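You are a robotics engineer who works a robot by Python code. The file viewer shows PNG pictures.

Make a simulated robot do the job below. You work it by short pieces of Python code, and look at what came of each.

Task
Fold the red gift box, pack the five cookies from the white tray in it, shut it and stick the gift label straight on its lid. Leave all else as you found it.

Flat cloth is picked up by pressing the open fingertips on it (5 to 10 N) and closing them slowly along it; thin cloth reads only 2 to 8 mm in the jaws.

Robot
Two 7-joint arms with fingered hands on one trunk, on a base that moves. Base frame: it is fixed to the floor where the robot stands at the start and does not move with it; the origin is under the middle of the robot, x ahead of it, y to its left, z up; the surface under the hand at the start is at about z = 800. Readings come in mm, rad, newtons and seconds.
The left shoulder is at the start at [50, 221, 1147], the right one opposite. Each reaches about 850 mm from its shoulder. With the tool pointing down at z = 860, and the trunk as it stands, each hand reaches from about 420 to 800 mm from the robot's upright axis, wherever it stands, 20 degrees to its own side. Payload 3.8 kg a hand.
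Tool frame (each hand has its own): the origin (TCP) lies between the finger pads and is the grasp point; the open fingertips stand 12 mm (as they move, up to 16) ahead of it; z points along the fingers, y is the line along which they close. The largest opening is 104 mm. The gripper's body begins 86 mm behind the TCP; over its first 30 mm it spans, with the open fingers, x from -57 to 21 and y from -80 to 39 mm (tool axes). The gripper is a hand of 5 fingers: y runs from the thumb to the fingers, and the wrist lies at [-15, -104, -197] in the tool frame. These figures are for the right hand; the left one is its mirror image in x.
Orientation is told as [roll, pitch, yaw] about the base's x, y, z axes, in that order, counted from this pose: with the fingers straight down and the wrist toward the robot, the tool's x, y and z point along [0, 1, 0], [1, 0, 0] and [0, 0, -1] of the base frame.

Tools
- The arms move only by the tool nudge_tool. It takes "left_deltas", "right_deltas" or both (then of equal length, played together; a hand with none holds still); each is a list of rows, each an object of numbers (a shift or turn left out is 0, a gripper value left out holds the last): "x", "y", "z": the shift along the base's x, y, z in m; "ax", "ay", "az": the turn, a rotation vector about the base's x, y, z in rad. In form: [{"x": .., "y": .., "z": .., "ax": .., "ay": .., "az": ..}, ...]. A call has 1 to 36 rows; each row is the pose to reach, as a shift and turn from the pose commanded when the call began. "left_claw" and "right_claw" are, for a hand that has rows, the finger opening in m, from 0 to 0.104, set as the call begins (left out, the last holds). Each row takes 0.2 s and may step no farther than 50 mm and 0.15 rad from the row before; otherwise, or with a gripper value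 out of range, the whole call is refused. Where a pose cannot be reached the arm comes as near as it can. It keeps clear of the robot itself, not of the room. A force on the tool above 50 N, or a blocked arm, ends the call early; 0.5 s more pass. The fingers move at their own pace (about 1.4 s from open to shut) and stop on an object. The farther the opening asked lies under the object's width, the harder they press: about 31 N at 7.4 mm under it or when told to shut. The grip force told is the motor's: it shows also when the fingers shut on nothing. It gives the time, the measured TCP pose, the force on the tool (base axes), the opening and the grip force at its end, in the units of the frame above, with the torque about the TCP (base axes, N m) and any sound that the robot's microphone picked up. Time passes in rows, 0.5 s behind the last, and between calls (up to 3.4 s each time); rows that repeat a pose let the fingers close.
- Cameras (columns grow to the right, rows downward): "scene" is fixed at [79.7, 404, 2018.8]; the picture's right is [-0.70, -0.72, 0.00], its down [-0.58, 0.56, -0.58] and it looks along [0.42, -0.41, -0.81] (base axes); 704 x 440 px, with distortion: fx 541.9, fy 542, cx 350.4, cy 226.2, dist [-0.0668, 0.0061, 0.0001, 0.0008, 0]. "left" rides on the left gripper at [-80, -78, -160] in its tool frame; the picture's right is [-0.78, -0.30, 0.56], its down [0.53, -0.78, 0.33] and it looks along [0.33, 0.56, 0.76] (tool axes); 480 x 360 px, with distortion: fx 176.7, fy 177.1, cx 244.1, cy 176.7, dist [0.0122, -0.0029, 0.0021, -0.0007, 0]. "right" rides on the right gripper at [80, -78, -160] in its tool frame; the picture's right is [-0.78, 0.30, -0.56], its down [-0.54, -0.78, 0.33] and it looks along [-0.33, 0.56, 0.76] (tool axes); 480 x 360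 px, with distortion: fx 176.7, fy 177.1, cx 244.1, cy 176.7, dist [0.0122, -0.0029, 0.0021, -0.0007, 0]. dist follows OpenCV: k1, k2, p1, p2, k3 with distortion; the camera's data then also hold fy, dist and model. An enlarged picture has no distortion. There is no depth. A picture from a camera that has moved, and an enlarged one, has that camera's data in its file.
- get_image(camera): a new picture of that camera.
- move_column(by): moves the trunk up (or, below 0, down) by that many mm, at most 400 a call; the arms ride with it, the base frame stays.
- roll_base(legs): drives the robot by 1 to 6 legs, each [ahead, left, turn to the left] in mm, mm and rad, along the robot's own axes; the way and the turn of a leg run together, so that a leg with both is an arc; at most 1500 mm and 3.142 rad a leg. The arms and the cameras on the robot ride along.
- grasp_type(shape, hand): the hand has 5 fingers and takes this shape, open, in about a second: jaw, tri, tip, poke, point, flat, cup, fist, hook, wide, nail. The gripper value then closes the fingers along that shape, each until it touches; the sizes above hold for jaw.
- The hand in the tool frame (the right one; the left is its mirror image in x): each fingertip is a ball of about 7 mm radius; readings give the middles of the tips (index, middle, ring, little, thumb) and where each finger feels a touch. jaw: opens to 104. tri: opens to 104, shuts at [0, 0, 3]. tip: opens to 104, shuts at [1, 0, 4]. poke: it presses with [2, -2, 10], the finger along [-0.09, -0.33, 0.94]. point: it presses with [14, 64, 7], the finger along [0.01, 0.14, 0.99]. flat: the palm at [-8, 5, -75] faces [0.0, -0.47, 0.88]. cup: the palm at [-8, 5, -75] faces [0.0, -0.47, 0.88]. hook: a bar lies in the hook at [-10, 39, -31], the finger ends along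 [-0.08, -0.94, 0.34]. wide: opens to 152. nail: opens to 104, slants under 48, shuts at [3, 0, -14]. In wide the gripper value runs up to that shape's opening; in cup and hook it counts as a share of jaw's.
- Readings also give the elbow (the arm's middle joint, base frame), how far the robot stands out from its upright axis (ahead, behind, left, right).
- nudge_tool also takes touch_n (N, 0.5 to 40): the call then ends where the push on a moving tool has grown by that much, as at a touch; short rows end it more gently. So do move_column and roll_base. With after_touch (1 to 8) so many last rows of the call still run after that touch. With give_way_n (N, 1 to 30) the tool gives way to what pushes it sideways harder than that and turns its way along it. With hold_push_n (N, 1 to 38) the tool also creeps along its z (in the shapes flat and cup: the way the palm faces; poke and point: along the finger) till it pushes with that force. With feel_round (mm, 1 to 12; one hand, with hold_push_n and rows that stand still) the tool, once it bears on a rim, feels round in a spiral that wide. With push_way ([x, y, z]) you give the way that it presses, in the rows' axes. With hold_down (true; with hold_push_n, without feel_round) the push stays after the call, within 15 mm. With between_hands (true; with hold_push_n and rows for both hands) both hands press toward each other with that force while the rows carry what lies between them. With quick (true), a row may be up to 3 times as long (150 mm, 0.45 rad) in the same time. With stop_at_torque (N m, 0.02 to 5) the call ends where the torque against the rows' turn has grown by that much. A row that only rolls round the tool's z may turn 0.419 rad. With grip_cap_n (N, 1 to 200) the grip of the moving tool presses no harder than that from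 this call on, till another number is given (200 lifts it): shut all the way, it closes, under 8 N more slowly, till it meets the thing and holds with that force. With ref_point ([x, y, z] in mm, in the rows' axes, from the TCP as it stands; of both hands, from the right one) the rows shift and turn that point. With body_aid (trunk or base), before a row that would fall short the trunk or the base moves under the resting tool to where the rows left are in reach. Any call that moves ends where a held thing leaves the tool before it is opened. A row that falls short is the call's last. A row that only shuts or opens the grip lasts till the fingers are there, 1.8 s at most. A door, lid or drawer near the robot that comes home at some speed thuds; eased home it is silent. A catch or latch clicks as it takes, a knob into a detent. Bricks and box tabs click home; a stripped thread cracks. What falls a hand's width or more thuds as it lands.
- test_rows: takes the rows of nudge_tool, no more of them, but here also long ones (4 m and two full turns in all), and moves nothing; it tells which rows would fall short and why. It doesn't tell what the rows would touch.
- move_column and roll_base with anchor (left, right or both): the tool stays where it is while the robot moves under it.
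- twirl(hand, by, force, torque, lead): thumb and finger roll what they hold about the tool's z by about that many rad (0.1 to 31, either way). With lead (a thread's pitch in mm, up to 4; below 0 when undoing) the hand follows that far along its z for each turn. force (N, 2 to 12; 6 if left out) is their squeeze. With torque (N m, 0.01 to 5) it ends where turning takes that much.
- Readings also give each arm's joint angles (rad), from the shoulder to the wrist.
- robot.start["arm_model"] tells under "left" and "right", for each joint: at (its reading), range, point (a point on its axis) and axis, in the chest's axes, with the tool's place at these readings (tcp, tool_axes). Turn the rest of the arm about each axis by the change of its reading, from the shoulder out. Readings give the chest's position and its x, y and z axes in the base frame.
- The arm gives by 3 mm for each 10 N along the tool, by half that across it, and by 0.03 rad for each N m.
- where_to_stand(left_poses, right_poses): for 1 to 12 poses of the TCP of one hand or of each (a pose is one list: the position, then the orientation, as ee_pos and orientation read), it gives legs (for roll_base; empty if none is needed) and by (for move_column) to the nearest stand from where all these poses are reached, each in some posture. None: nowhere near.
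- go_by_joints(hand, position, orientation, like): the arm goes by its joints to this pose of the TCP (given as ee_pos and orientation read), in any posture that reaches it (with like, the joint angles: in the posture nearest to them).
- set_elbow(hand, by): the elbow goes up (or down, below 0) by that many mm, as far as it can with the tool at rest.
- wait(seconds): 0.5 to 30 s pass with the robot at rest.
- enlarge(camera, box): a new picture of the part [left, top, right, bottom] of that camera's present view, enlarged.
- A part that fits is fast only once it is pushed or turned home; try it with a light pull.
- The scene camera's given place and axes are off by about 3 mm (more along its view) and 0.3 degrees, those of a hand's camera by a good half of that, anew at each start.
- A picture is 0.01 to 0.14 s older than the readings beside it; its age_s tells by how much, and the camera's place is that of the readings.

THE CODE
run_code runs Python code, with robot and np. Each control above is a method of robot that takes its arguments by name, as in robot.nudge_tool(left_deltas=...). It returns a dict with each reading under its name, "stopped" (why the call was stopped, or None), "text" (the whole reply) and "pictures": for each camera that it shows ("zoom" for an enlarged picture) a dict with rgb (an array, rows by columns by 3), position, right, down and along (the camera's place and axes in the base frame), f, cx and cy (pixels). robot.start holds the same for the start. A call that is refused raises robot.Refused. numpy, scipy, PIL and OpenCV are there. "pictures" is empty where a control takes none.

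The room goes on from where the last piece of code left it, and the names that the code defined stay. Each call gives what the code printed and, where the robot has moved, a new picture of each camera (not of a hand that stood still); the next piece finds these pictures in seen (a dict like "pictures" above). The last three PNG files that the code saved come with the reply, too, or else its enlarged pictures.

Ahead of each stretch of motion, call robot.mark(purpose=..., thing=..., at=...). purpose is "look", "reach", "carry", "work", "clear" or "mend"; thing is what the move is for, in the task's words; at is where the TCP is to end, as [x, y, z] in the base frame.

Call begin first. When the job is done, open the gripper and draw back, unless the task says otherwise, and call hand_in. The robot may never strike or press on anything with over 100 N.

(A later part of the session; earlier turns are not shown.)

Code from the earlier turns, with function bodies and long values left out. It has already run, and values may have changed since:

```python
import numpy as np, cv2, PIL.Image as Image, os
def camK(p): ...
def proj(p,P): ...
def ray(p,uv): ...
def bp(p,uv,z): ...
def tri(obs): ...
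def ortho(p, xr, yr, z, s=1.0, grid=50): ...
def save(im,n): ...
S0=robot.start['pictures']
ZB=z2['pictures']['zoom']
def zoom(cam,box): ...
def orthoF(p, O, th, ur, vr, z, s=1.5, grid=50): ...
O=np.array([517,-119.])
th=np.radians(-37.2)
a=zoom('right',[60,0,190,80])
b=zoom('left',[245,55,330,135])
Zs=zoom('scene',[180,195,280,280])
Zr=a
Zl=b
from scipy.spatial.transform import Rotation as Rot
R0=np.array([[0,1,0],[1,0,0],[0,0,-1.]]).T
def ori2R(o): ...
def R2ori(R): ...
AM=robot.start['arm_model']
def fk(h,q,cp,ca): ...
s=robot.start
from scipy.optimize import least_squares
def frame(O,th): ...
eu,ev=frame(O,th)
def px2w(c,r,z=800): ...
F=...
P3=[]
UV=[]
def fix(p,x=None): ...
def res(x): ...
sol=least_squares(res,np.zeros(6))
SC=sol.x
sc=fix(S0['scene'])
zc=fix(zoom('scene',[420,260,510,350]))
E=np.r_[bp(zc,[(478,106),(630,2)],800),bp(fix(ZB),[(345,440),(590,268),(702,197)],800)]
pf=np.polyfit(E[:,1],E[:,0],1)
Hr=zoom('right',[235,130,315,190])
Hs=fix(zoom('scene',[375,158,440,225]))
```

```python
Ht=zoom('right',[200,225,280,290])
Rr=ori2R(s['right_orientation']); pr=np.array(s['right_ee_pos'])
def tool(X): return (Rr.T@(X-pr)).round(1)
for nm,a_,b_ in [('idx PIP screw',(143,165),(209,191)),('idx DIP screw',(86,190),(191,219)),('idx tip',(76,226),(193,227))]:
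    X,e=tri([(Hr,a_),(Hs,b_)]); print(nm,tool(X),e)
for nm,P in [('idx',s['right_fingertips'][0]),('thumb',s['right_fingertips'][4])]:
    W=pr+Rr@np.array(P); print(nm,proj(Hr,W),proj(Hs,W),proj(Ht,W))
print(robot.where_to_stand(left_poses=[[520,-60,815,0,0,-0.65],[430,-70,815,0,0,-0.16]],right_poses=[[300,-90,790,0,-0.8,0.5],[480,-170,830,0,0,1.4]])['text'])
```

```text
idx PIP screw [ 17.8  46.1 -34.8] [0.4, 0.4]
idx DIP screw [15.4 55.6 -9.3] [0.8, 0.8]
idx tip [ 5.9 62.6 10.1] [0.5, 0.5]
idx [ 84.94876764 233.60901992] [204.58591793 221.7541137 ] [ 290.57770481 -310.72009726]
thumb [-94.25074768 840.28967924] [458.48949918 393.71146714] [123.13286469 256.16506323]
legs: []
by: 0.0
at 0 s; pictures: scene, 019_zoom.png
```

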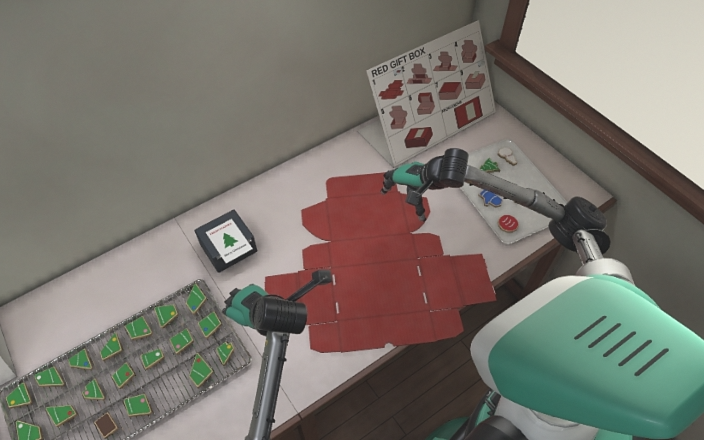

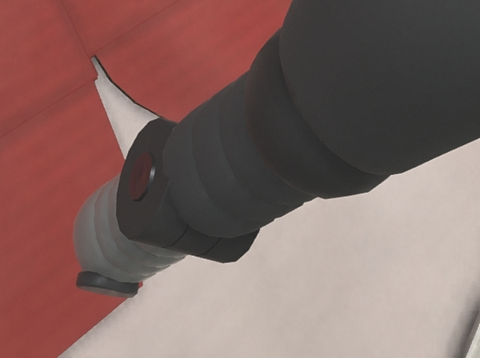

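```python
from scipy.spatial.transform import Slerp
st=dict(robot.start)
cmd={h:(np.array(st[h+'_ee_pos'],float),ori2R(st[h+'_orientation'])) for h in ('left','right')}
TH=-np.arctan(pf[0]); TO=np.array([pf[1],0,800.])
class Fr:
    def __init__(s,o,th): s.o=np.array([o[0],o[1],800.]); s.th=th; s.eu,s.ev=frame(o,th)
    def P(s,u,v,w=0): return s.o+u*s.eu+v*s.ev+np.array([0,0,w])
    def V(s,u,v,w=0): return u*s.eu+v*s.ev+np.array([0,0,w])
    def inv(s,P): d=np.asarray(P,float)-s.o; return np.stack([d@s.eu,d@s.ev,d[...,2]],-1)
    def R(s,yaw=0,pitch=0,roll=0): # deg; yaw + = to the left, pitch + = fingers forward, roll about the heading
        return Rot.from_euler('xyz',[np.radians(roll),-np.radians(pitch),s.th+np.radians(yaw)]).as_matrix()@R0
    def pose(s,u,v,w,yaw=0,pitch=0,roll=0,at=(0,0,0)):
        R=s.R(yaw,pitch,roll); return (s.P(u,v,w)-R@np.array(at,float),R)
T=Fr(TO,TH)
def row(p,R,p0,R0_):
    d=(p-p0)/1000; a=Rot.from_matrix(R@R0_.T).as_rotvec()
    return dict(x=float(d[0]),y=float(d[1]),z=float(d[2]),ax=float(a[0]),ay=float(a[1]),az=float(a[2]))
def test(L=None,R=None):
    kw={}
    if L: kw['left_deltas']=[row(p,r,*cmd['left']) for p,r in L]
    if R: kw['right_deltas']=[row(p,r,*cmd['right']) for p,r in R]
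    return robot.test_rows(**kw)['text']
B0=Fr(T.P(65,49),TH)
Bs=Fr(O-3*eu[:2]-4*ev[:2],th)
print(Bs.o,T.inv(Bs.o),B0.o)
FT=(-11,106,-19)
for back in (0,50,100):
    B=Fr(T.P(65,49+back),TH)
    print('---',back)
    print('Lhold',test(L=[B.pose(-40,-12,60),B.pose(-40,-12,12),B.pose(-40,-12,18,0,14)]))
    print('Rlid',test(R=[B.pose(230,180,60,60,10,at=FT),B.pose(85,220,20,75,10,at=FT),B.pose(85,150,125,90,10,at=FT),B.pose(85,28,135,100,10,at=FT)]))
    print('Lfront',test(L=[B.pose(-120,-180,60,-50,0,at=(11,106,-19)),B.pose(-70,-140,-10,-50,10,at=(11,106,-19)),B.pose(-70,-60,55,-50,10,at=(11,106,-19))]))
```

```text
[ 515.62767767 -114.19201379  800.        ] [ 90.96604026 150.74825357   0.        ] [419.43193476 -72.08119098 800.        ]
--- 0
Lhold every row is in reach
left fingertips at the last pose, as now bent (base frame): [[469.0, -46.0, 829.0], [473.0, -29.0, 828.0], [476.0, -13.0, 833.0], [471.0, 3.0, 850.0], [358.0, -21.0, 802.0]]
Rlid right hand would fall short: row 1, 2, 3, 4 (row 1: joint 7 at its end (1 is at the shoulder); short by 141.0 mm and 0.506 rad; another posture of the arm reaches the last pose; with body_aid the robot looks for a place from which the rows are in reach)
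right fingertips at the last pose, as now bent (base frame): [[417.0, -204.0, 906.0], [434.0, -203.0, 905.0], [451.0, -203.0, 909.0], [466.0, -208.0, 927.0], [424.0, -319.0, 887.0]]
Lfront left hand would fall short: row 1, 2, 3 (row 1: joint 4 at its end (1 is at the shoulder); short by 233.0 mm and 0.593 rad; another posture of the arm reaches the last pose; with body_aid the robot looks for a place from which the rows are in reach)
left fingertips at the last pose, as now bent (base frame): [[334.0, 35.0, 825.0], [350.0, 43.0, 824.0], [364.0, 52.0, 828.0], [374.0, 65.0, 847.0], [281.0, 138.0, 806.0]]
--- 50
Lhold every row is in reach
left fingertips at the last pose, as now bent (base frame): [[518.0, -54.0, 829.0], [522.0, -37.0, 828.0], [525.0, -21.0, 833.0], [520.0, -5.0, 850.0], [407.0, -30.0, 802.0]]
Rlid right hand would fall short: row 1, 2, 3, 4 (row 1: joint 7 at its end (1 is at the shoulder); short by 144.0 mm and 0.524 rad; another posture of the arm reaches the last pose; with body_aid the robot looks for a place from which the rows are in reach)
right fingertips at the last pose, as now bent (base frame): [[466.0, -212.0, 906.0], [483.0, -211.0, 905.0], [500.0, -211.0, 909.0], [515.0, -216.0, 927.0], [473.0, -327.0, 887.0]]
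Lfront left hand would fall short: row 1, 2, 3 (row 1: joint 4 at its end (1 is at the shoulder); short by 178.0 mm and 0.489 rad; another posture of the arm reaches the last pose; with body_aid the robot looks for a place from which the rows are in reach)
left fingertips at the last pose, as now bent (base frame): [[384.0, 27.0, 825.0], [399.0, 35.0, 824.0], [414.0, 43.0, 828.0], [424.0, 56.0, 847.0], [330.0, 130.0, 806.0]]
--- 100
Lhold every row is in reach
left fingertips at the last pose, as now bent (base frame): [[568.0, -62.0, 829.0], [572.0, -45.0, 828.0], [575.0, -29.0, 833.0], [570.0, -13.0, 850.0], [456.0, -38.0, 802.0]]
Rlid right hand would fall short: row 1, 2, 3, 4 (row 1: joint 7 at its end (1 is at the shoulder); short by 139.0 mm and 0.524 rad; another posture of the arm reaches the last pose; with body_aid the robot looks for a place from which the rows are in reach)
right fingertips at the last pose, as now bent (base frame): [[516.0, -220.0, 906.0], [532.0, -219.0, 905.0], [550.0, -219.0, 909.0], [565.0, -224.0, 927.0], [523.0, -335.0, 887.0]]
Lfront left hand would fall short: row 1, 2 (row 1: joint 4 at its end (1 is at the shoulder); short by 95.0 mm and 0.279 rad; another posture of the arm reaches the last pose; with body_aid the robot looks for a place from which the rows are in reach)
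left fingertips at the last pose, as now bent (base frame): [[433.0, 19.0, 825.0], [448.0, 27.0, 824.0], [463.0, 35.0, 828.0], [473.0, 48.0, 847.0], [379.0, 122.0, 806.0]]
at 0 s; pictures: scene
```

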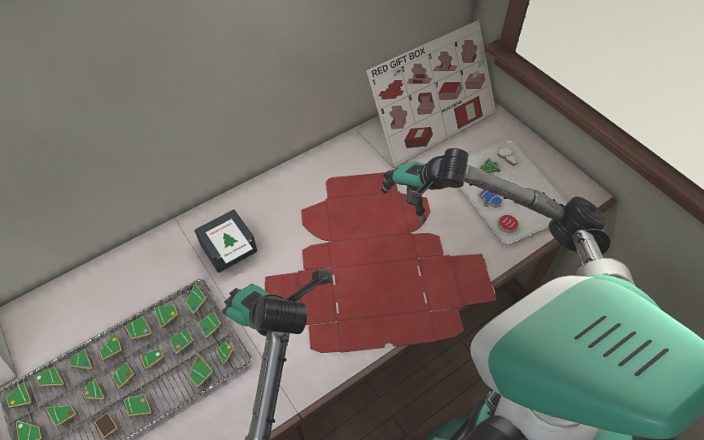

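```python
def ik(h,p,R,q0,cp,ca,wl=1.0):
    rg=np.array(AM[h]['range']); mid=rg.mean(1); hw=(rg[:,1]-rg[:,0])/2
    def f(q):
        P,Rq,pts=fk(h,q,cp,ca)
        U,_,Vt=np.linalg.svd(Rq)
        return np.r_[(P-p)/1.0,Rot.from_matrix(U@Vt@R.T).as_rotvec()*300,wl*((q-mid)/hw)**3,0.2*(q-q0)]
    so=least_squares(f,np.clip(q0,rg[:,0]+.02,rg[:,1]-.02),bounds=(rg[:,0]+.01,rg[:,1]-.01),max_nfev=60)
    r=f(so.x); return so.x,np.linalg.norm(r[:6]),fk(h,so.x,cp,ca)[2]
qL=np.array(s['left_joint angles']); qR=np.array(s['right_joint angles']); qR2=qR.copy(); qR2[4]+=np.pi; qR2[5]*=-1; qR2[6]+=np.pi
print(qR2,fk('right',qR2,s['chest position'],s['chest axes'])[0])
def chk(h,poses,q0,cp=None,ca=None):
    cp=st['chest position'] if cp is None else cp; ca=st['chest axes'] if ca is None else ca
    for p,R in poses:
        q0,e,pts=ik(h,p,R,q0,cp,ca); print('  ',h[0],np.round(q0,2),'err',round(e,1),'elbow',pts[3].round(),'wrist',pts[5].round())
    return q0
FTL=(11,106,-19)
for back in (0,60,120):
    B=Fr(T.P(65,49+back),TH); print('---',back)
    chk('left',[B.pose(-40,-12,12)],qL)
    chk('right',[B.pose(230,180,60,60,10,at=FT),B.pose(85,220,20,75,10,at=FT),B.pose(85,150,125,90,10,at=FT),B.pose(85,28,135,100,10,at=FT)],qR2)
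    chk('left',[B.pose(-70,-140,-10,-60,0,at=FTL),B.pose(-70,-60,55,-50,0,at=FTL),B.pose(-185,-62,-10,-40,0,at=FTL)],qL)
```

```text
[ 1.122       0.894      -0.677       1.897       0.89359265 -1.566
  0.67159265] [ 560.69653553 -235.62937762 1006.50584075]
--- 0
   l [ 1.18  0.47 -1.53  2.06  0.42 -1.51  1.41] err 0.0 elbow [ 287.  329. 1010.] wrist [3.130e+02 1.000e+00 1.009e+03]
   r [ 0.31  1.33 -0.37  1.53  2.1  -0.91 -1.18] err 0.0 elbow [  91. -501. 1072.] wrist [ 412. -515.  999.]
   r [ 0.78  0.79 -0.57  1.19  1.69 -1.18 -1.23] err 0.0 elbow [ 200. -416.  988.] wrist [ 528. -410.  959.]
   r [ 0.93  0.98 -0.68  1.39  1.91 -1.39 -1.24] err 0.0 elbow [ 193. -453. 1039.] wrist [ 519. -416. 1064.]
   r [ 0.61  1.23 -0.5   1.79  2.05 -1.36 -1.27] err 0.0 elbow [ 124. -491. 1060.] wrist [ 440. -399. 1074.]
   l [ 1.01  1.37 -1.67  2.5   0.78 -0.6   0.09] err 4.5 elbow [ 114.  502. 1089.] wrist [226. 219. 965.]
   l [ 1.34  1.26 -1.68  2.5   0.92 -0.78  0.36] err 4.9 elbow [ 160.  491. 1101.] wrist [ 273.  190. 1031.]
   l [ 0.73  1.55 -1.3   2.41  0.81 -0.5   0.26] err 0.0 elbow [  76.  513. 1122.] wrist [254. 283. 968.]
--- 60
   l [ 1.19  0.41 -1.46  1.86  0.47 -1.41  1.29] err 0.0 elbow [ 295.  311. 1011.] wrist [ 373.   -9. 1009.]
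   r [ 0.67  1.09 -0.51  1.24  1.9  -1.09 -1.18] err 0.0 elbow [ 148. -472. 1032.] wrist [ 471. -525.  999.]
   r [ 1.06  0.57 -0.61  0.7   1.63 -1.27 -1.42] err 0.0 elbow [ 267. -364. 1011.] wrist [ 587. -420.  959.]
   r [ 1.17  0.8  -0.81  1.    1.87 -1.48 -1.37] err 0.0 elbow [ 249. -414. 1051.] wrist [ 578. -426. 1064.]
   r [ 0.95  1.09 -0.77  1.51  2.04 -1.44 -1.33] err 0.0 elbow [ 176. -470. 1058.] wrist [ 499. -408. 1074.]
   l [ 0.62  1.21 -1.12  2.36  0.99 -0.76 -0.13] err 0.0 elbow [ 120.  486. 1040.] wrist [281. 208. 968.]
   l [ 0.82  1.07 -1.05  2.33  1.02 -0.98  0.12] err 0.0 elbow [ 164.  466. 1030.] wrist [ 327.  180. 1033.]
   l [ 0.56  1.35 -0.99  2.25  1.   -0.64  0.07] err 0.0 elbow [ 101.  502. 1074.] wrist [313. 273. 968.]
--- 120
   l [ 1.21  0.32 -1.4   1.62  0.51 -1.31  1.16] err 0.0 elbow [ 304.  285. 1014.] wrist [ 432.  -18. 1009.]
   r [ 0.95  0.82 -0.47  0.82  1.66 -1.26 -1.29] err 0.0 elbow [ 221. -424. 1022.] wrist [ 530. -534.  999.]
   r [ 1.34  0.4  -0.94  0.19  1.89 -1.22 -1.65] err 29.5 elbow [ 316. -313. 1062.] wrist [ 614. -416.  967.]
   r [ 1.51  0.44 -1.    0.19  1.87 -1.58 -1.71] err 6.2 elbow [ 324. -321. 1108.] wrist [ 630. -433. 1065.]
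   r [ 1.19  0.92 -0.94  1.17  2.02 -1.52 -1.44] err 0.0 elbow [ 230. -437. 1065.] wrist [ 558. -418. 1074.]
   l [ 0.72  1.06 -1.09  2.18  1.12 -0.84 -0.24] err 0.0 elbow [ 152.  464. 1016.] wrist [341. 199. 968.]
   l [ 0.94  0.93 -1.08  2.11  1.11 -1.    0.01] err 0.0 elbow [ 199.  441. 1021.] wrist [ 386.  170. 1033.]
   l [ 0.69  1.17 -0.99  2.06  1.11 -0.75 -0.05] err 0.0 elbow [ 136.  481. 1039.] wrist [373. 263. 968.]
at 0 s; pictures: none, as the robot has not moved
```

```python
El=zoom('left',[250,230,480,360])
i1=orthoF(El,T.o,TH,(-350,50),(-80,80),800,2.5,20)
Es=fix(zoom('scene',[280,320,420,430]))
i2=orthoF(Es,T.o,TH,(-350,50),(-80,80),800,2.5,20)
save(np.vstack([i1,i2]),'o1.png'); save(El['rgb'],'o2.png')
save(fix(zoom('scene',[540,170,640,280]))['rgb'],'o3.png')
```

```text
at 0 s; pictures: o1.png, o2.png, o3.png
```

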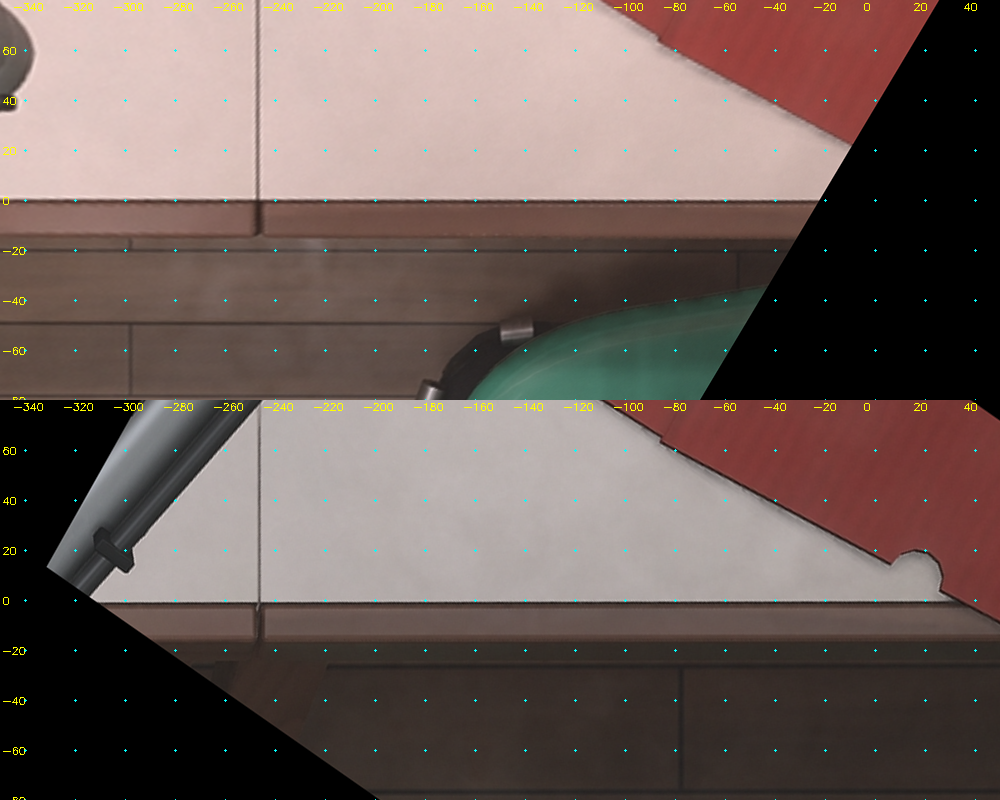

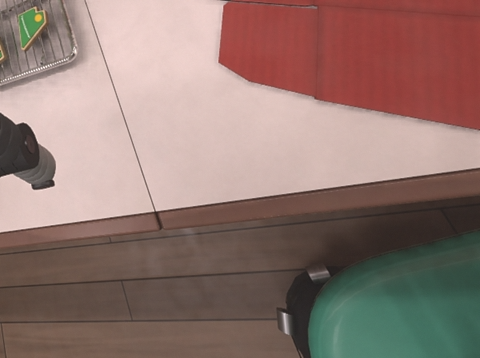

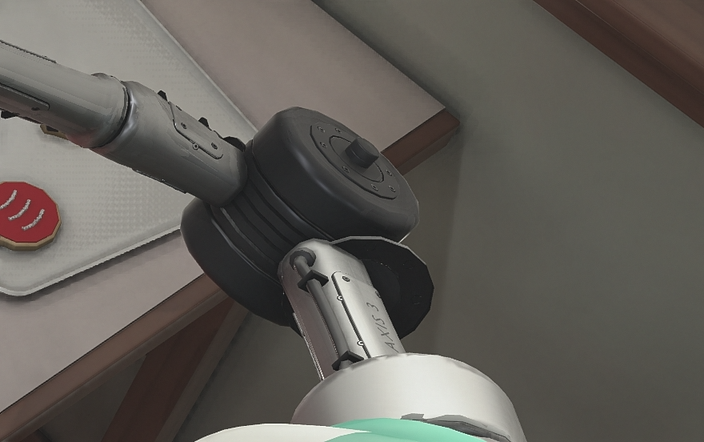

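```python
from scipy.interpolate import PchipInterpolator
from scipy.spatial.transform import RotationSpline
HN=('left','right'); PICS={}
def meas(h): return (np.array(st[h+'_ee_pos'],float),ori2R(st[h+'_orientation']))
def resync(h,comp=True):
    p,R=meas(h); F=np.array(st[h+'_ft_force'],float)
    if comp and np.linalg.norm(F)>2:
        Ft=R.T@F; p=p-R@(Ft*np.array([.15,.15,.3]))
    cmd[h]=(p,R)
def upd(r):
    for k,v in r.items():
        if k not in('pictures',): st[k]=v
    for k,v in r.get('pictures',{}).items(): PICS[k]=fix(v)
    return r
def rep(F=None,hs=HN):
    F=F or B
    print('t',st['clock'],'stopped:',st['stopped'])
    for h in hs:
        p,R=meas(h); f=np.array(st[h+'_ft_force']); e=np.degrees(R2ori(R))
        print(' ',h,'uvw',F.inv(p).round(1),'ypr',np.round([e[2]-np.degrees(F.th),-e[1],e[0]],1),'err',(p-cmd[h][0]).round(1),'F',np.round([f@F.eu,f@F.ev,f[2]],1),'M',st[h+'_moment'],'w',st[h+'_grip_width'],st[h+'_grasp_force'],'q',np.round(st[h+'_joint angles'],2))
    for l in st['text'].split('\n'):
        if any(w in l.lower() for w in ('touch','sound','click','short','thud','heard','mean','feel')): print('  |',l)
def tips(h,F=None):
    F=F or B; p,R=meas(h); return F.inv(p+np.array(st[h+'_fingertips'])@R.T).round(1)
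def curve(start,way,step=40,astep=0.12):
    W=[start]+list(way); t=[0]
    for a,b in zip(W[:-1],W[1:]):
        t.append(t[-1]+max(np.linalg.norm(a[0]-b[0])/step,Rot.from_matrix(a[1]@b[1].T).magnitude()/astep,1e-3))
    t=np.array(t); P=PchipInterpolator(t,np.array([w[0] for w in W]))
    rv=[Rot.from_matrix(w[1]@start[1].T).as_rotvec() for w in W]; Q=PchipInterpolator(t,np.array(rv))
    return (lambda x:(P(x*t[-1]),Rot.from_rotvec(Q(x*t[-1])).as_matrix()@start[1])),t[-1]
def plan(L=None,R=None,step=36,astep=0.11,n=None,ease=0.5):
    cs={h:curve(cmd[h],w,step,astep) for h,w in (('left',L),('right',R)) if w}
    n=n or max(1,int(np.ceil(max(c[1] for c in cs.values())*(1+0.35*ease))))
    while True:
        x=np.arange(1,n+1)/n; x=(1-ease)*x+ease*(3*x**2-2*x**3)
        out={h:[c[0](xx) for xx in x] for h,c in cs.items()}; ok=True
        for h,ps in out.items():
            pp=[cmd[h]]+ps
            for a,b in zip(pp[:-1],pp[1:]):
                if np.linalg.norm(a[0]-b[0])>49 or Rot.from_matrix(a[1]@b[1].T).magnitude()>0.147: ok=False
        if ok: return out
        n+=1
def rows_kw(pl): return {h+'_deltas':[row(p,R,*cmd[h]) for p,R in ps] for h,ps in pl.items()}
def tst(pl):
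    r=robot.test_rows(**rows_kw(pl)); return ' / '.join(l for l in r['text'].split('\n') if 'fingertips' not in l)
def run(pl,pre=0,post=0,check=True,**kw):
    pl={h:[cmd[h]]*pre+ps+[ps[-1]]*post for h,ps in pl.items()}
    if check:
        t=tst(pl)
        if 'every row is in reach' not in t: raise RuntimeError(t)
    r=upd(robot.nudge_tool(**rows_kw(pl),**kw))
    for h,ps in pl.items():
        if r['stopped'] or 'hold_push_n' in kw or 'give_way_n' in kw: resync(h)
        else: cmd[h]=ps[-1]
    return r
def mark(purpose,thing,at): robot.mark(purpose=purpose,thing=thing,at=[float(round(x,1)) for x in at])
def shape(h,sh):
    r=upd(robot.grasp_type(shape=sh,hand=h)); print(h,sh,st[h+'_fingertips']); return r
def drive(legs,**kw):
    r=upd(robot.roll_base(legs=legs,**kw))
    for h in HN: resync(h)
    print(r['stopped'],st['robot x, y, heading'],st['chest position']); return r
B=Fr(T.P(80,32),TH)
pre=B.pose(270,175,150,60,0,at=FT)
mark('reach','red gift box',pre[0])
drive([[-85,0,0]])
shape('right','flat')
q,e,pts=ik('right',*pre,qR2,st['chest position'],st['chest axes']); print(q,e,pts[3])
```

```text
None [-82.7, 1.9, 0.004] [-71.8, -1.1, 1152.4]
right flat [[11.0, 93.1, -20.7], [-10.5, 100.9, -14.8], [-31.3, 91.5, -17.5], [-53.2, 71.3, -30.6], [46.9, 53.1, -45.4]]
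[ 0.9956608   1.17721131 -0.61296948  1.23356676  1.76868476 -1.37593929
 -0.98932232] 0.0014714110682330916 [  78.17774746 -484.69780559 1082.1807425 ]
at 3 s; pictures: scene, right, left
```

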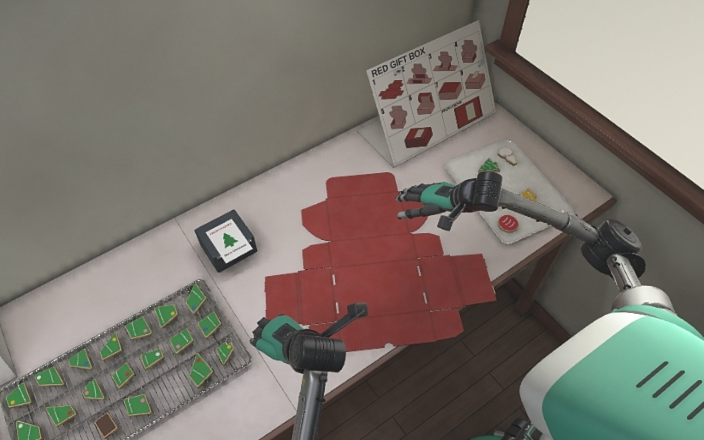

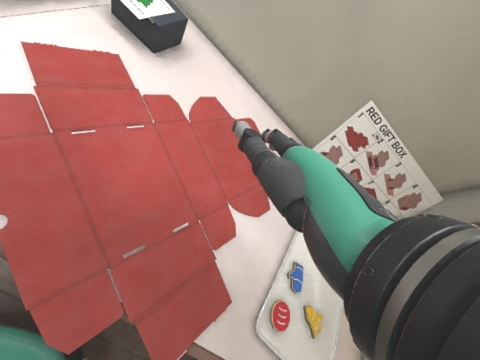

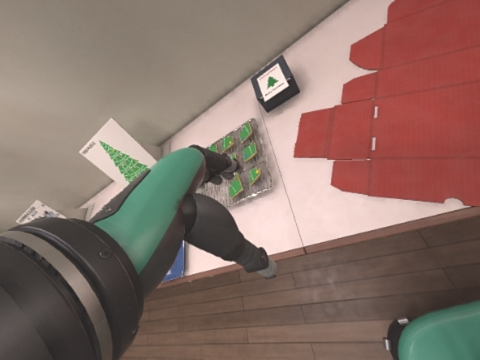

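```python
TRAY0=fix(zoom('scene',[440,135,570,250])); TRAYr=zoom('right',[245,235,355,360]); HF=fix(zoom('scene',[385,160,515,240]))
r=upd(robot.go_by_joints(hand='right',position=[float(x) for x in pre[0]],orientation=[float(x) for x in R2ori(pre[1])],like=[float(x) for x in q]))
cmd['right']=pre; rep(); print(st['right_fingertips']); print(r['text'])
```

```text
t 8.7 stopped: None
  left uvw [-294.8  -10.2  271.5] ypr [ 9.5 -0.  -0.1] err [-2.7 -0.6  1.9] F [0.5 0.4 0.5] M [0.0, 0.02, 0.0] w 103.6 0.2 q [ 1.38  0.94 -0.81  1.99  1.06 -1.68  0.81]
  right uvw [355.7 113.3 130.3] ypr [59.9  0.2 -0.3] err [ 0.9  0.4 -0.7] F [ 0.3 -0.6 -0.5] M [0.0, -0.01, -0.01] w 0.1 0.0 q [ 0.96  1.17 -0.57  1.24  1.75 -1.38 -0.99]
[[11.4, 96.2, -25.4], [-11.3, 106.1, -19.4], [-33.6, 97.9, -24.0], [-54.8, 72.4, -32.4], [39.8, 56.7, -46.7]]
clock: 8.7
left_ee_pos: [437.9, 208.4, 1071.5]
left_orientation: [-0.001, 0.0, 0.003]
left_ft_force: [0.3, -0.6, 0.5]
left_moment: [0.0, 0.02, 0.0]
left_grip_width: 103.6
left_grasp_force: 0.2
left_shape: jaw
left_fingertips: [[-5.9, 58.0, 3.0], [10.9, 59.1, 3.1], [27.7, 60.0, 0.2], [42.7, 57.0, -19.5], [-0.4, -59.0, 1.7]]
left_joint angles: [1.377, 0.937, -0.813, 1.991, 1.056, -1.677, 0.813]
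left_elbow: [149.0, 442.6, 1108.1]
right_ee_pos: [454.4, -453.5, 930.3]
right_orientation: [-0.005, -0.003, 0.883]
right_ft_force: [-0.6, -0.2, -0.5]
right_moment: [0.0, -0.01, -0.01]
right_grip_width: 0.1
right_grasp_force: 0.0
right_shape: flat
right_fingertips: [[11.4, 96.2, -25.4], [-11.3, 106.1, -19.4], [-33.6, 97.9, -24.0], [-54.8, 72.4, -32.4], [39.8, 56.7, -46.7]]
right_joint angles: [0.962, 1.168, -0.567, 1.237, 1.752, -1.381, -0.991]
right_elbow: [75.7, -484.8, 1081.5]
trunk travel left (down, up): [-225.0, 231.0]
robot x, y, heading: [-82.6, 1.9, 0.004]
stands out: [637.0, 362.0, 522.0, 600.0]
chest position: [-74.8, -0.3, 1154.5]
chest axes: [[0.9903, 0.001, -0.1392], [-0.001, 1.0, 0.0001], [0.1392, 0.0, 0.9903]]
at 9 s; pictures: scene, right, 038_zoom.png, 039_zoom.png, 040_zoom.png
```

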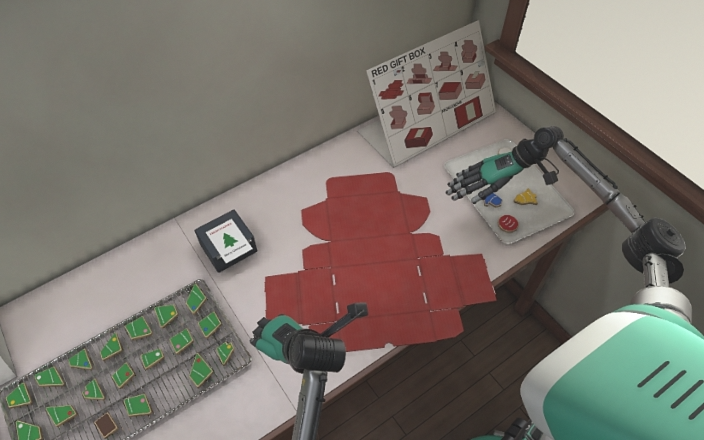

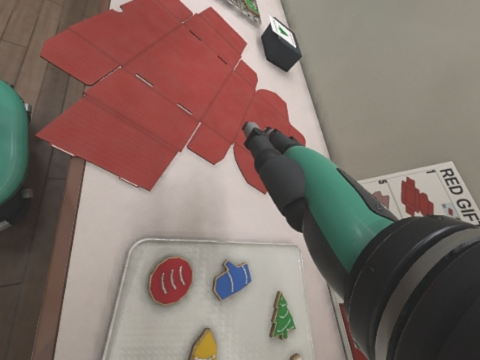

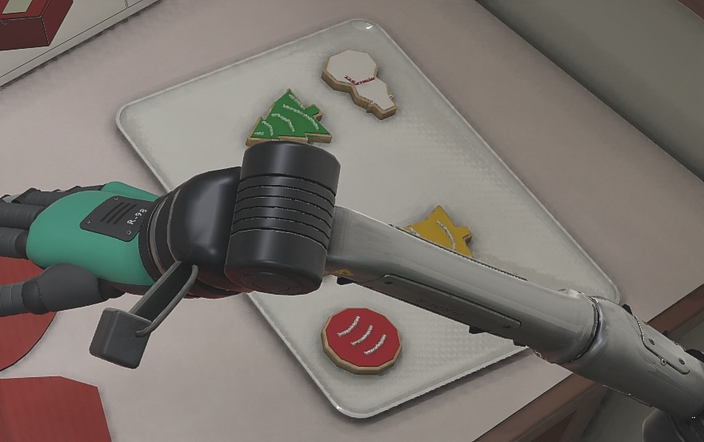

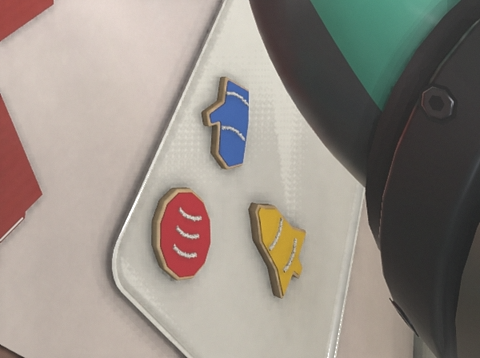

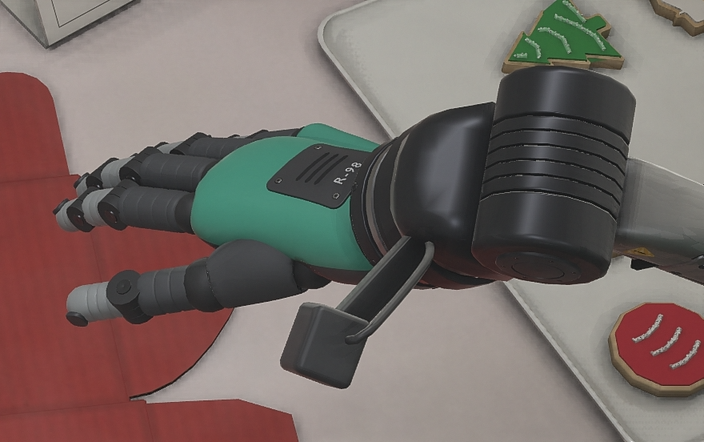

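```python
PR1=PICS['right']
resync('left')
tgt=Bs.pose(-40,-8,17,0,0.7)
mark('reach','red gift box',tgt[0])
pl=plan(L=[Bs.pose(-70,-10,90,6,0.5),tgt]); print(len(pl['left']))
run(pl); rep(Bs); print(tips('left',Bs))
```

```text
Traceback (most recent call last):
  File "code16", line 2, in <module>
    PR1=PICS['right']
        ~~~~^^^^^^^^^
KeyError: 'right'
at 9 s; pictures: none, as the robot has not moved
```

```python
PR1=seen['right']; TRAY1r=zoom('right',[100,225,340,360])
resync('left')
tgt=Bs.pose(-40,-8,17,0,0.7)
mark('reach','red gift box',tgt[0])
pl=plan(L=[Bs.pose(-70,-10,90,6,0.5),tgt]); print(len(pl['left']))
run(pl); rep(Bs); print(tips('left',Bs))
```

```text
14
t 12.0 stopped: None
  left uvw [-39.4  -7.2  15.4] ypr [0.  0.7 0.1] err [ 0.3 -0.9 -1.6] F [0.4 0.3 0.9] M [0.01, 0.0, -0.01] w 103.6 0.1 q [ 1.23  0.14 -1.21  1.13  0.84 -0.96  0.29]
  right uvw [307.1 156.3 130.7] ypr [87.8  0.2 -0.3] err [ 1.   0.6 -0.3] F [-0.4 -0.3 -0.2] M [-0.01, -0.01, 0.02] w 0.1 0.0 q [ 0.97  1.17 -0.56  1.24  1.75 -1.38 -0.99]
[[-33.6  50.8  13.1]
 [-50.4  51.9  13. ]
 [-67.2  52.7  16. ]
 [-82.1  49.5  35.7]
 [-39.  -66.2  13. ]]
at 12 s; pictures: scene, left, 043_zoom.png
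```

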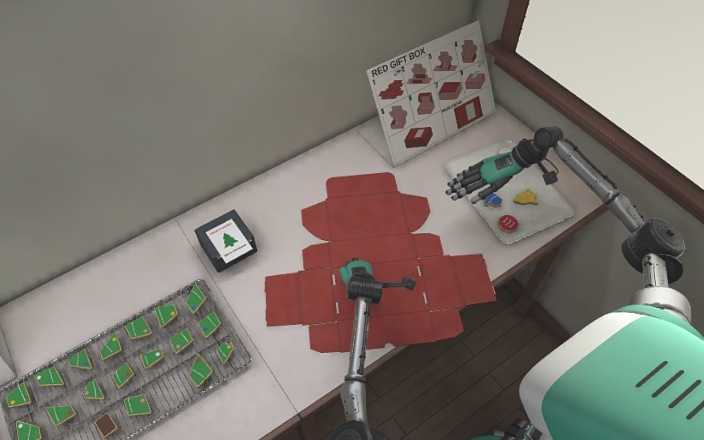

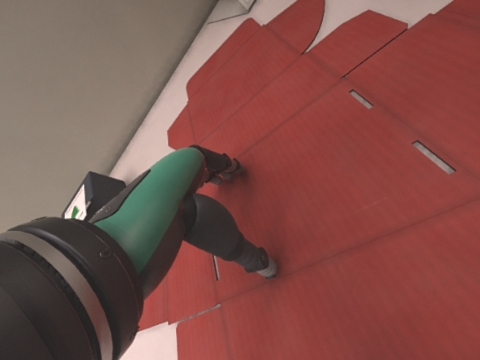

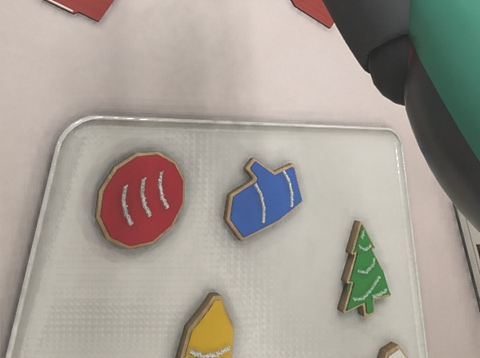

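```python
tgt=B.pose(-40,-8,17,0,0.7)
mark('work','red gift box',B.P(-40,-8,12))
pl=plan(L=[tgt],step=14,astep=0.05); print(len(pl['left']))
run(pl,pre=4,post=1,hold_push_n=6); rep(); print(tips('left')); print(st['text'])
```

```text
12
t 15.9 stopped: None
  left uvw [-38.8  -4.1  12.3] ypr [-0.2  1.7 -0.1] err [ 0.2 -0.2  1.7] F [0.8 1.8 5.6] M [-0.01, -0.39, 0.0] w 97.3 0.2 q [ 0.98  0.35 -1.24  1.83  0.31 -1.44  1.11]
  right uvw [355.7 113.2 130.5] ypr [59.9  0.2 -0.3] err [ 0.8  0.4 -0.5] F [ 1.   0.7 -0.2] M [-0.02, 0.01, -0.01] w 0.1 0.0 q [ 0.97  1.17 -0.56  1.24  1.75 -1.38 -0.99]
  | left_touch: [-, [7.5, 62.1, 11.8], -, -, -]
[[-32.6  54.   11. ]
 [-49.9  54.7  11.5]
 [-66.2  56.   13.9]
 [-81.3  52.5  33.5]
 [-39.1 -63.5   9.9]]
clock: 15.9
left_ee_pos: [402.5, -45.2, 812.3]
left_orientation: [-0.001, -0.03, -0.167]
left_ft_force: [1.6, -1.1, 5.6]
left_moment: [-0.01, -0.39, 0.0]
left_grip_width: 97.3
left_grasp_force: 0.2
left_shape: jaw
left_fingertips: [[-5.9, 58.0, 3.0], [11.4, 58.7, 2.6], [27.7, 60.0, 0.2], [42.7, 57.0, -19.5], [0.1, -59.5, 0.6]]
left_touch: [-, [7.5, 62.1, 11.8], -, -, -]
left_joint angles: [0.983, 0.354, -1.239, 1.826, 0.312, -1.445, 1.107]
left_elbow: [185.7, 297.8, 966.0]
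right_ee_pos: [454.3, -453.5, 930.5]
right_orientation: [-0.005, -0.003, 0.883]
right_ft_force: [0.5, -1.1, -0.2]
right_moment: [-0.02, 0.01, -0.01]
right_grip_width: 0.1
right_grasp_force: 0.0
right_shape: flat
right_fingertips: [[11.4, 96.2, -25.4], [-11.3, 106.1, -19.4], [-33.6, 97.9, -24.0], [-54.5, 72.0, -33.0], [39.8, 56.7, -46.7]]
right_joint angles: [0.967, 1.171, -0.565, 1.241, 1.752, -1.382, -0.986]
right_elbow: [80.7, -485.8, 1077.7]
left joints allow a turn about the tool's z of: [2.967, -0.873]
trunk travel left (down, up): [-225.0, 231.0]
robot x, y, heading: [-82.6, 1.9, 0.004]
stands out: [637.0, 362.0, 359.0, 600.0]
chest position: [-72.9, 0.2, 1151.5]
chest axes: [[0.99, 0.0009, -0.1412], [-0.0009, 1.0, 0.0002], [0.1412, -0.0001, 0.99]]
at 16 s; pictures: scene, left
```

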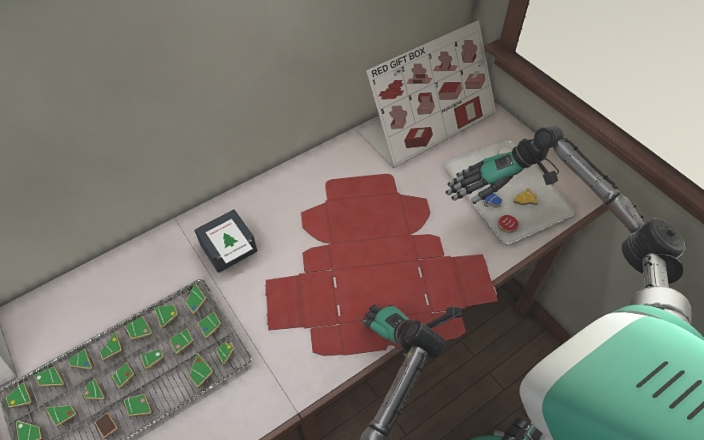

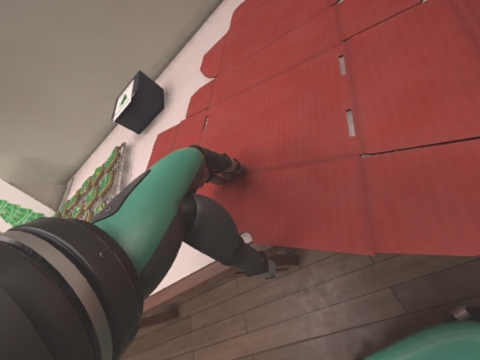

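```python
# box model; angles in degrees from flat
def Rh(ax,deg): return Rot.from_rotvec(np.array(ax,float)*np.radians(deg)).as_matrix()
def panels(A):
    g=lambda k:A.get(k,0.); out={}
    def child(par,pt,ax,ang):
        R,t=par; Ri=Rh(ax,ang); pt=np.array(pt,float); return (R@Ri,R@(pt-Ri@pt)+t)
    def add(n,tf,poly): out[n]=np.c_[np.array(poly,float),np.zeros(len(poly))]@tf[0].T+tf[1]
    base=(np.eye(3),np.array([0,0,2.]))
    if g('tilt'): base=child(base,(0,g('piv'),-2),(1,0,0),g('tilt'))
    add('base',base,[(-118.5,-77),(118.5,-77),(118.5,77),(-118.5,77)])
    fr=child(base,(0,-77,0),(-1,0,0),g('F')); add('F',fr,[(-115.5,-77),(115.5,-77),(115.5,-160),(-115.5,-160)])
    bk=child(base,(0,77,0),(1,0,0),g('K')); add('K',bk,[(-115.5,77),(115.5,77),(115.5,160.5),(-115.5,160.5)])
    ld=child(bk,(0,160.5,0),(1,0,0),g('lid')); add('lid',ld,[(-108,160.5),(108,160.5),(108,311),(-108,311)])
    tk=child(ld,(0,311,0),(1,0,0),g('tuck')); add('tuck',tk,[(-102.5,311),(102.5,311),(102.5,370),(97,383),(84,388),(-84,388),(-97,383),(-102.5,370)])
    for sg,n in ((-1,'l'),(1,'r')):
        M=lambda P:[(sg*a,b) for a,b in P]; ax=(0,-sg,0)
        add('eF'+n,child(fr,(sg*115.5,0,0),ax,g('eF'+n)),M([(115.5,-80),(185,-80),(187.5,-83),(187.5,-143),(163,-154),(115.5,-157.5)]))
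        add('eK'+n,child(bk,(sg*115.5,0,0),ax,g('eK'+n)),M([(115.5,80),(185,80),(187.5,83),(187.5,143),(163,154),(115.5,157.5)]))
        add('w'+n,child(ld,(sg*108,0,0),ax,g('w'+n)),M([(108,163),(122,165.5),(137,172),(152,184),(167,202),(181,225),(181,278),(108,304)]))
        so=child(base,(sg*118.5,0,0),ax,g('S'+n)); add('S'+n,so,M([(118.5,-77.5),(202,-77.5),(202,77.5),(118.5,77.5)]))
        a1=g('I'+n)/2
        s1=child(so,(sg*202,0,0),ax,a1); s2=child(s1,(sg*209.5,0,0),ax,a1)
        add('I'+n,s2,M([(209.5,-74),(290.5,-70.5),(290.5,70.5),(209.5,74)]))
        for v0 in (-57,25): add('slot%s%d'%(n,v0),base,M([(109.5,v0),(114.5,v0),(114.5,v0+32),(109.5,v0+32)]))
    return out
def toW(F,P): P=np.asarray(P,float); return F.o+P[...,0:1]*F.eu+P[...,1:2]*F.ev+P[...,2:3]*np.array([0,0,1.])
def over(p,F,A,only=None,k=1,col=(0,255,255),im=None):
    im=cv2.resize(np.ascontiguousarray(p['rgb']),None,fx=k,fy=k,interpolation=cv2.INTER_CUBIC) if im is None else im
    for n,P in panels(A).items():
        if only and not any(n.startswith(o) for o in only): continue
        Q=np.concatenate([np.linspace(a,b,8) for a,b in zip(P,np.roll(P,-1,0))])
        uv=(proj(p,toW(F,Q))+0.5)*k-0.5
        for a,b in zip(uv[:-1],uv[1:]):
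            if max(abs(a).max(),abs(b).max())<4000: cv2.line(im,tuple(np.round(a*16).astype(int)),tuple(np.round(b*16).astype(int)),col,1,cv2.LINE_AA,4)
    return im
def fitbox(obs,F,A,free,pose=True):
    # obs: (picture, panel, vertex index, pixel)
    def un(x):
        A2=dict(A); A2.update({k:x[3+i] for i,k in enumerate(free)})
        return (Fr(F.P(x[0],x[1]),F.th+np.radians(x[2])) if pose else F),A2
    def f(x):
        F2,A2=un(x); Pn=panels(A2); r=[]
        for p,n,i,uv in obs:
            W=toW(F2,Pn[n][i]); C,v=ray(p,[uv]); d=W-C; r.append(d-v[0]*(d@v[0]))
        return np.r_[np.concatenate(r),x[:3]*0.02]
    so=least_squares(f,np.r_[0,0,0,[A.get(k,0.) for k in free]])
    print('shift',so.x[:3].round(1),{k:round(float(so.x[3+i]),1) for i,k in enumerate(free)},'res',np.linalg.norm(f(so.x)[:-3].reshape(-1,3),axis=1).round(1))
    return un(so.x)
Z=fix(zoom('scene',[255,160,505,360]))
save(orthoF(Z,Bs.o,Bs.th,(-320,320),(-200,420),802,1.6),'o1.png'); save(over(Z,Bs,{},k=1.5),'o2.png')
```

```text
at 18 s; pictures: o1.png, o2.png
```

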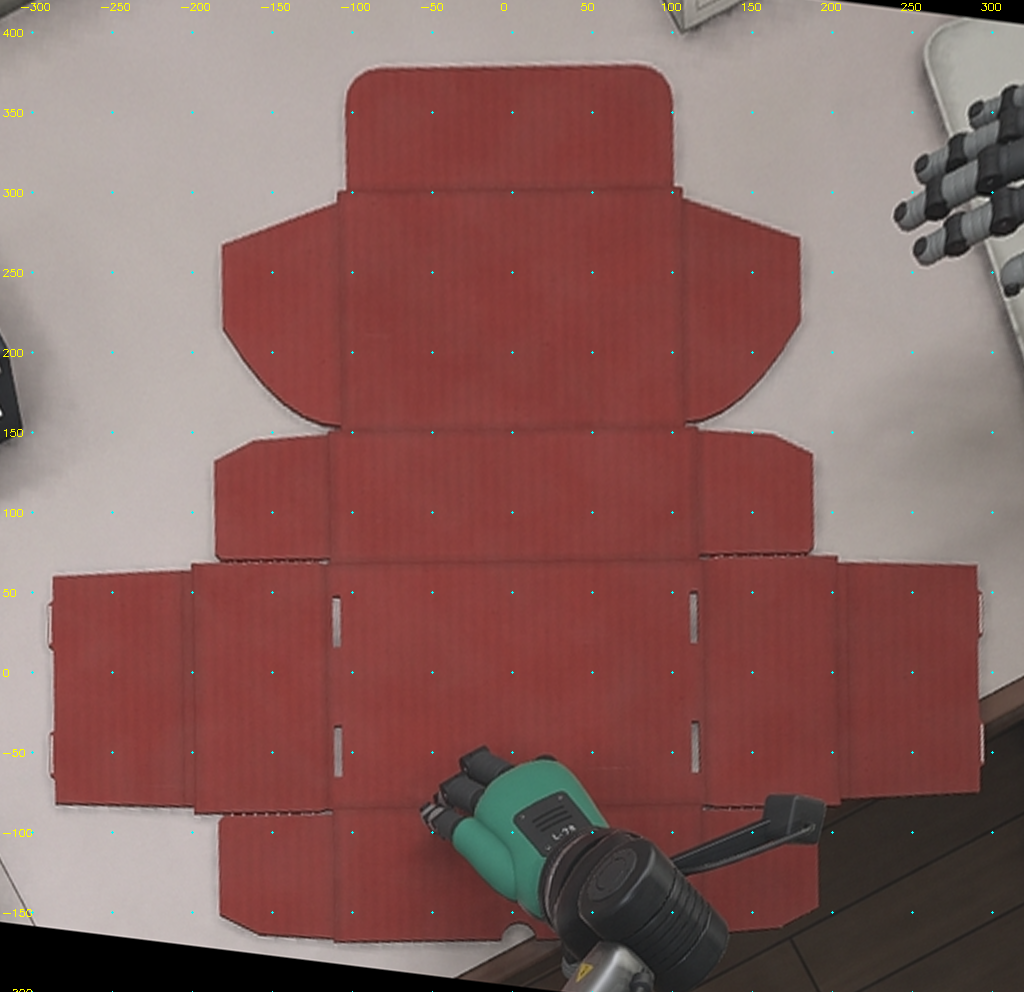

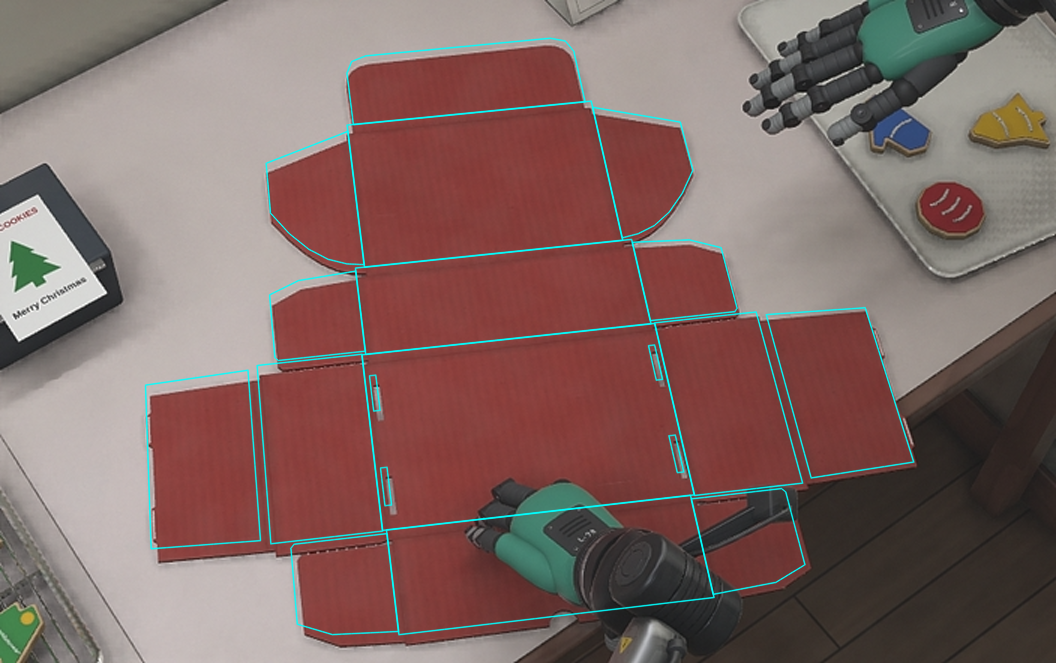

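```python
Bs=Fr(Bs.P(1.7,-7.7),Bs.th+np.radians(0.7))
mark('mend','red gift box',Bs.P(-25,-15,0))
shape('left','wide'); resync('left'); rep(); print(st['text'][:700])
for yaw in (-30,-40,-50):
    print(yaw); chk('left',[Bs.pose(-30,-18,0,yaw),B.pose(-30,-18,0,yaw)],np.array(st['left_joint angles']))
```

```text
left wide [[-6.2, 81.1, -12.0], [10.8, 81.6, -11.7], [28.4, 81.6, -15.4], [45.1, 76.5, -35.8], [0.6, -83.2, -14.5]]
t 19.1 stopped: None
  left uvw [-40.3  -8.1   7.7] ypr [-0.3  0.8 -0.1] err [0. 0. 0.] F [ 0.2  1.  -0.8] M [-0.01, 0.01, 0.0] w 148.4 0.1 q [ 0.98  0.35 -1.24  1.82  0.32 -1.45  1.1 ]
  right uvw [355.6 113.4 130.6] ypr [59.9  0.2 -0.3] err [ 1.   0.5 -0.4] F [-0.9 -0.1 -0.3] M [0.01, 0.01, -0.02] w 0.1 0.0 q [ 0.97  1.17 -0.56  1.24  1.75 -1.38 -0.99]
clock: 19.1
left_ee_pos: [398.8, -43.1, 807.7]
left_orientation: [-0.001, -0.014, -0.168]
left_ft_force: [0.9, -0.4, -0.8]
left_moment: [-0.01, 0.01, 0.0]
left_grip_width: 148.4
left_grasp_force: 0.1
left_shape: wide
left_fingertips: [[-6.2, 81.1, -12.0], [10.8, 81.6, -11.7], [28.4, 81.6, -15.4], [45.1, 76.5, -35.8], [0.6, -83.2, -14.5]]
left_joint angles: [0.979, 0.353, -1.239, 1.82, 0.323, -1.449, 1.105]
left_elbow: [184.4, 294.4, 964.8]
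right_ee_pos: [454.5, -453.4, 930.6]
right_orientation: [-0.005, -0.003, 0.883]
right_ft_force: [0.0, 0.9, -0.3]
right_moment: [0.01, 0.01, -0.02]
right_grip_width: 0.1
right_grasp_force: 0.0
right_shape: flat
right_fingertips: [[11.4, 96.2, -25.4], [-11.3
-30
   l [ 1.21  0.13 -1.16  1.    1.27 -0.98 -0.49] err 0.0 elbow [ 230.  234. 1016.] wrist [484.  26. 997.]
   l [ 1.    0.46 -1.24  1.82  0.61 -1.14  0.59] err 0.0 elbow [181. 326. 975.] wrist [316.  26. 997.]
-40
   l [ 1.25  0.08 -1.14  0.86  1.41 -1.04 -0.77] err 0.0 elbow [ 234.  218. 1025.] wrist [502.  29. 997.]
   l [ 0.99  0.47 -1.2   1.79  0.75 -1.08  0.34] err 0.0 elbow [179. 329. 974.] wrist [331.  37. 997.]
-50
   l [ 1.3  -0.   -1.14  0.67  1.54 -1.12 -1.06] err 0.0 elbow [ 238.  194. 1039.] wrist [520.  29. 997.]
   l [ 1.01  0.47 -1.19  1.75  0.91 -1.04  0.09] err 0.0 elbow [181. 330. 978.] wrist [347.  46. 997.]
at 19 s; pictures: scene, left
```

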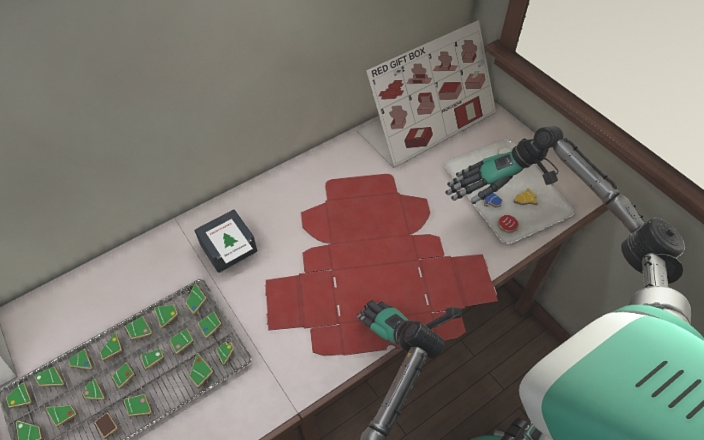

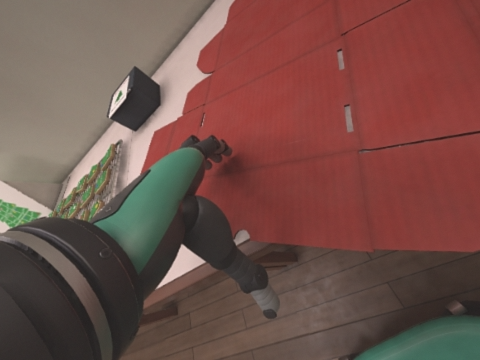

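```python
tgt=Bs.pose(-30,-20,1,-45,0.95)
pl=plan(L=[Bs.pose(-20,-80,22,-10,0.9),tgt]); print(len(pl['left']))
run(pl); rep(Bs,['left'])
run({'left':[cmd['left']]*4},hold_push_n=7,check=False); rep(Bs,['left']); print(tips('left',Bs),st['left_fingertips'])
```

```text
14
t 22.4 stopped: None
  left uvw [-30.2 -18.4   0.6] ypr [-44.6   0.8  -0.1] err [ 1.4 -0.8 -0.4] F [0.4 0.5 0.3] M [0.0, -0.02, 0.0] w 151.9 0.1 q [ 1.25  0.06 -1.12  0.8   1.46 -1.08 -0.91]
t 23.5 stopped: None
  left uvw [-31.  -18.6  -5.8] ypr [-44.6   1.    0.3] err [-0.   0.2  1.9] F [-0.8 -0.9  6.3] M [0.02, -0.02, -0.06] w 152.0 0.0 q [ 1.24  0.05 -1.12  0.78  1.46 -1.06 -0.93]
  | left_mean force: [0.02, 0.06, 2.16]
  | left_touch: [-, [8.8, 88.6, -7.0], -, -, [0.4, -84.3, -10.0]]
  | right_mean force: [0.16, 0.21, -0.15]
[[ 30.7  35.1   9.5]
 [ 19.7  49.5   9.5]
 [  7.1  61.4  11.9]
 [ -9.5  68.3  33.8]
 [-89.9 -78.7   8.3]] [[-6.1, 81.8, -13.9], [11.8, 84.4, -13.8], [29.1, 84.0, -16.1], [45.9, 77.7, -38.1], [-0.1, -83.9, -15.5]]
at 24 s; pictures: scene, left
```

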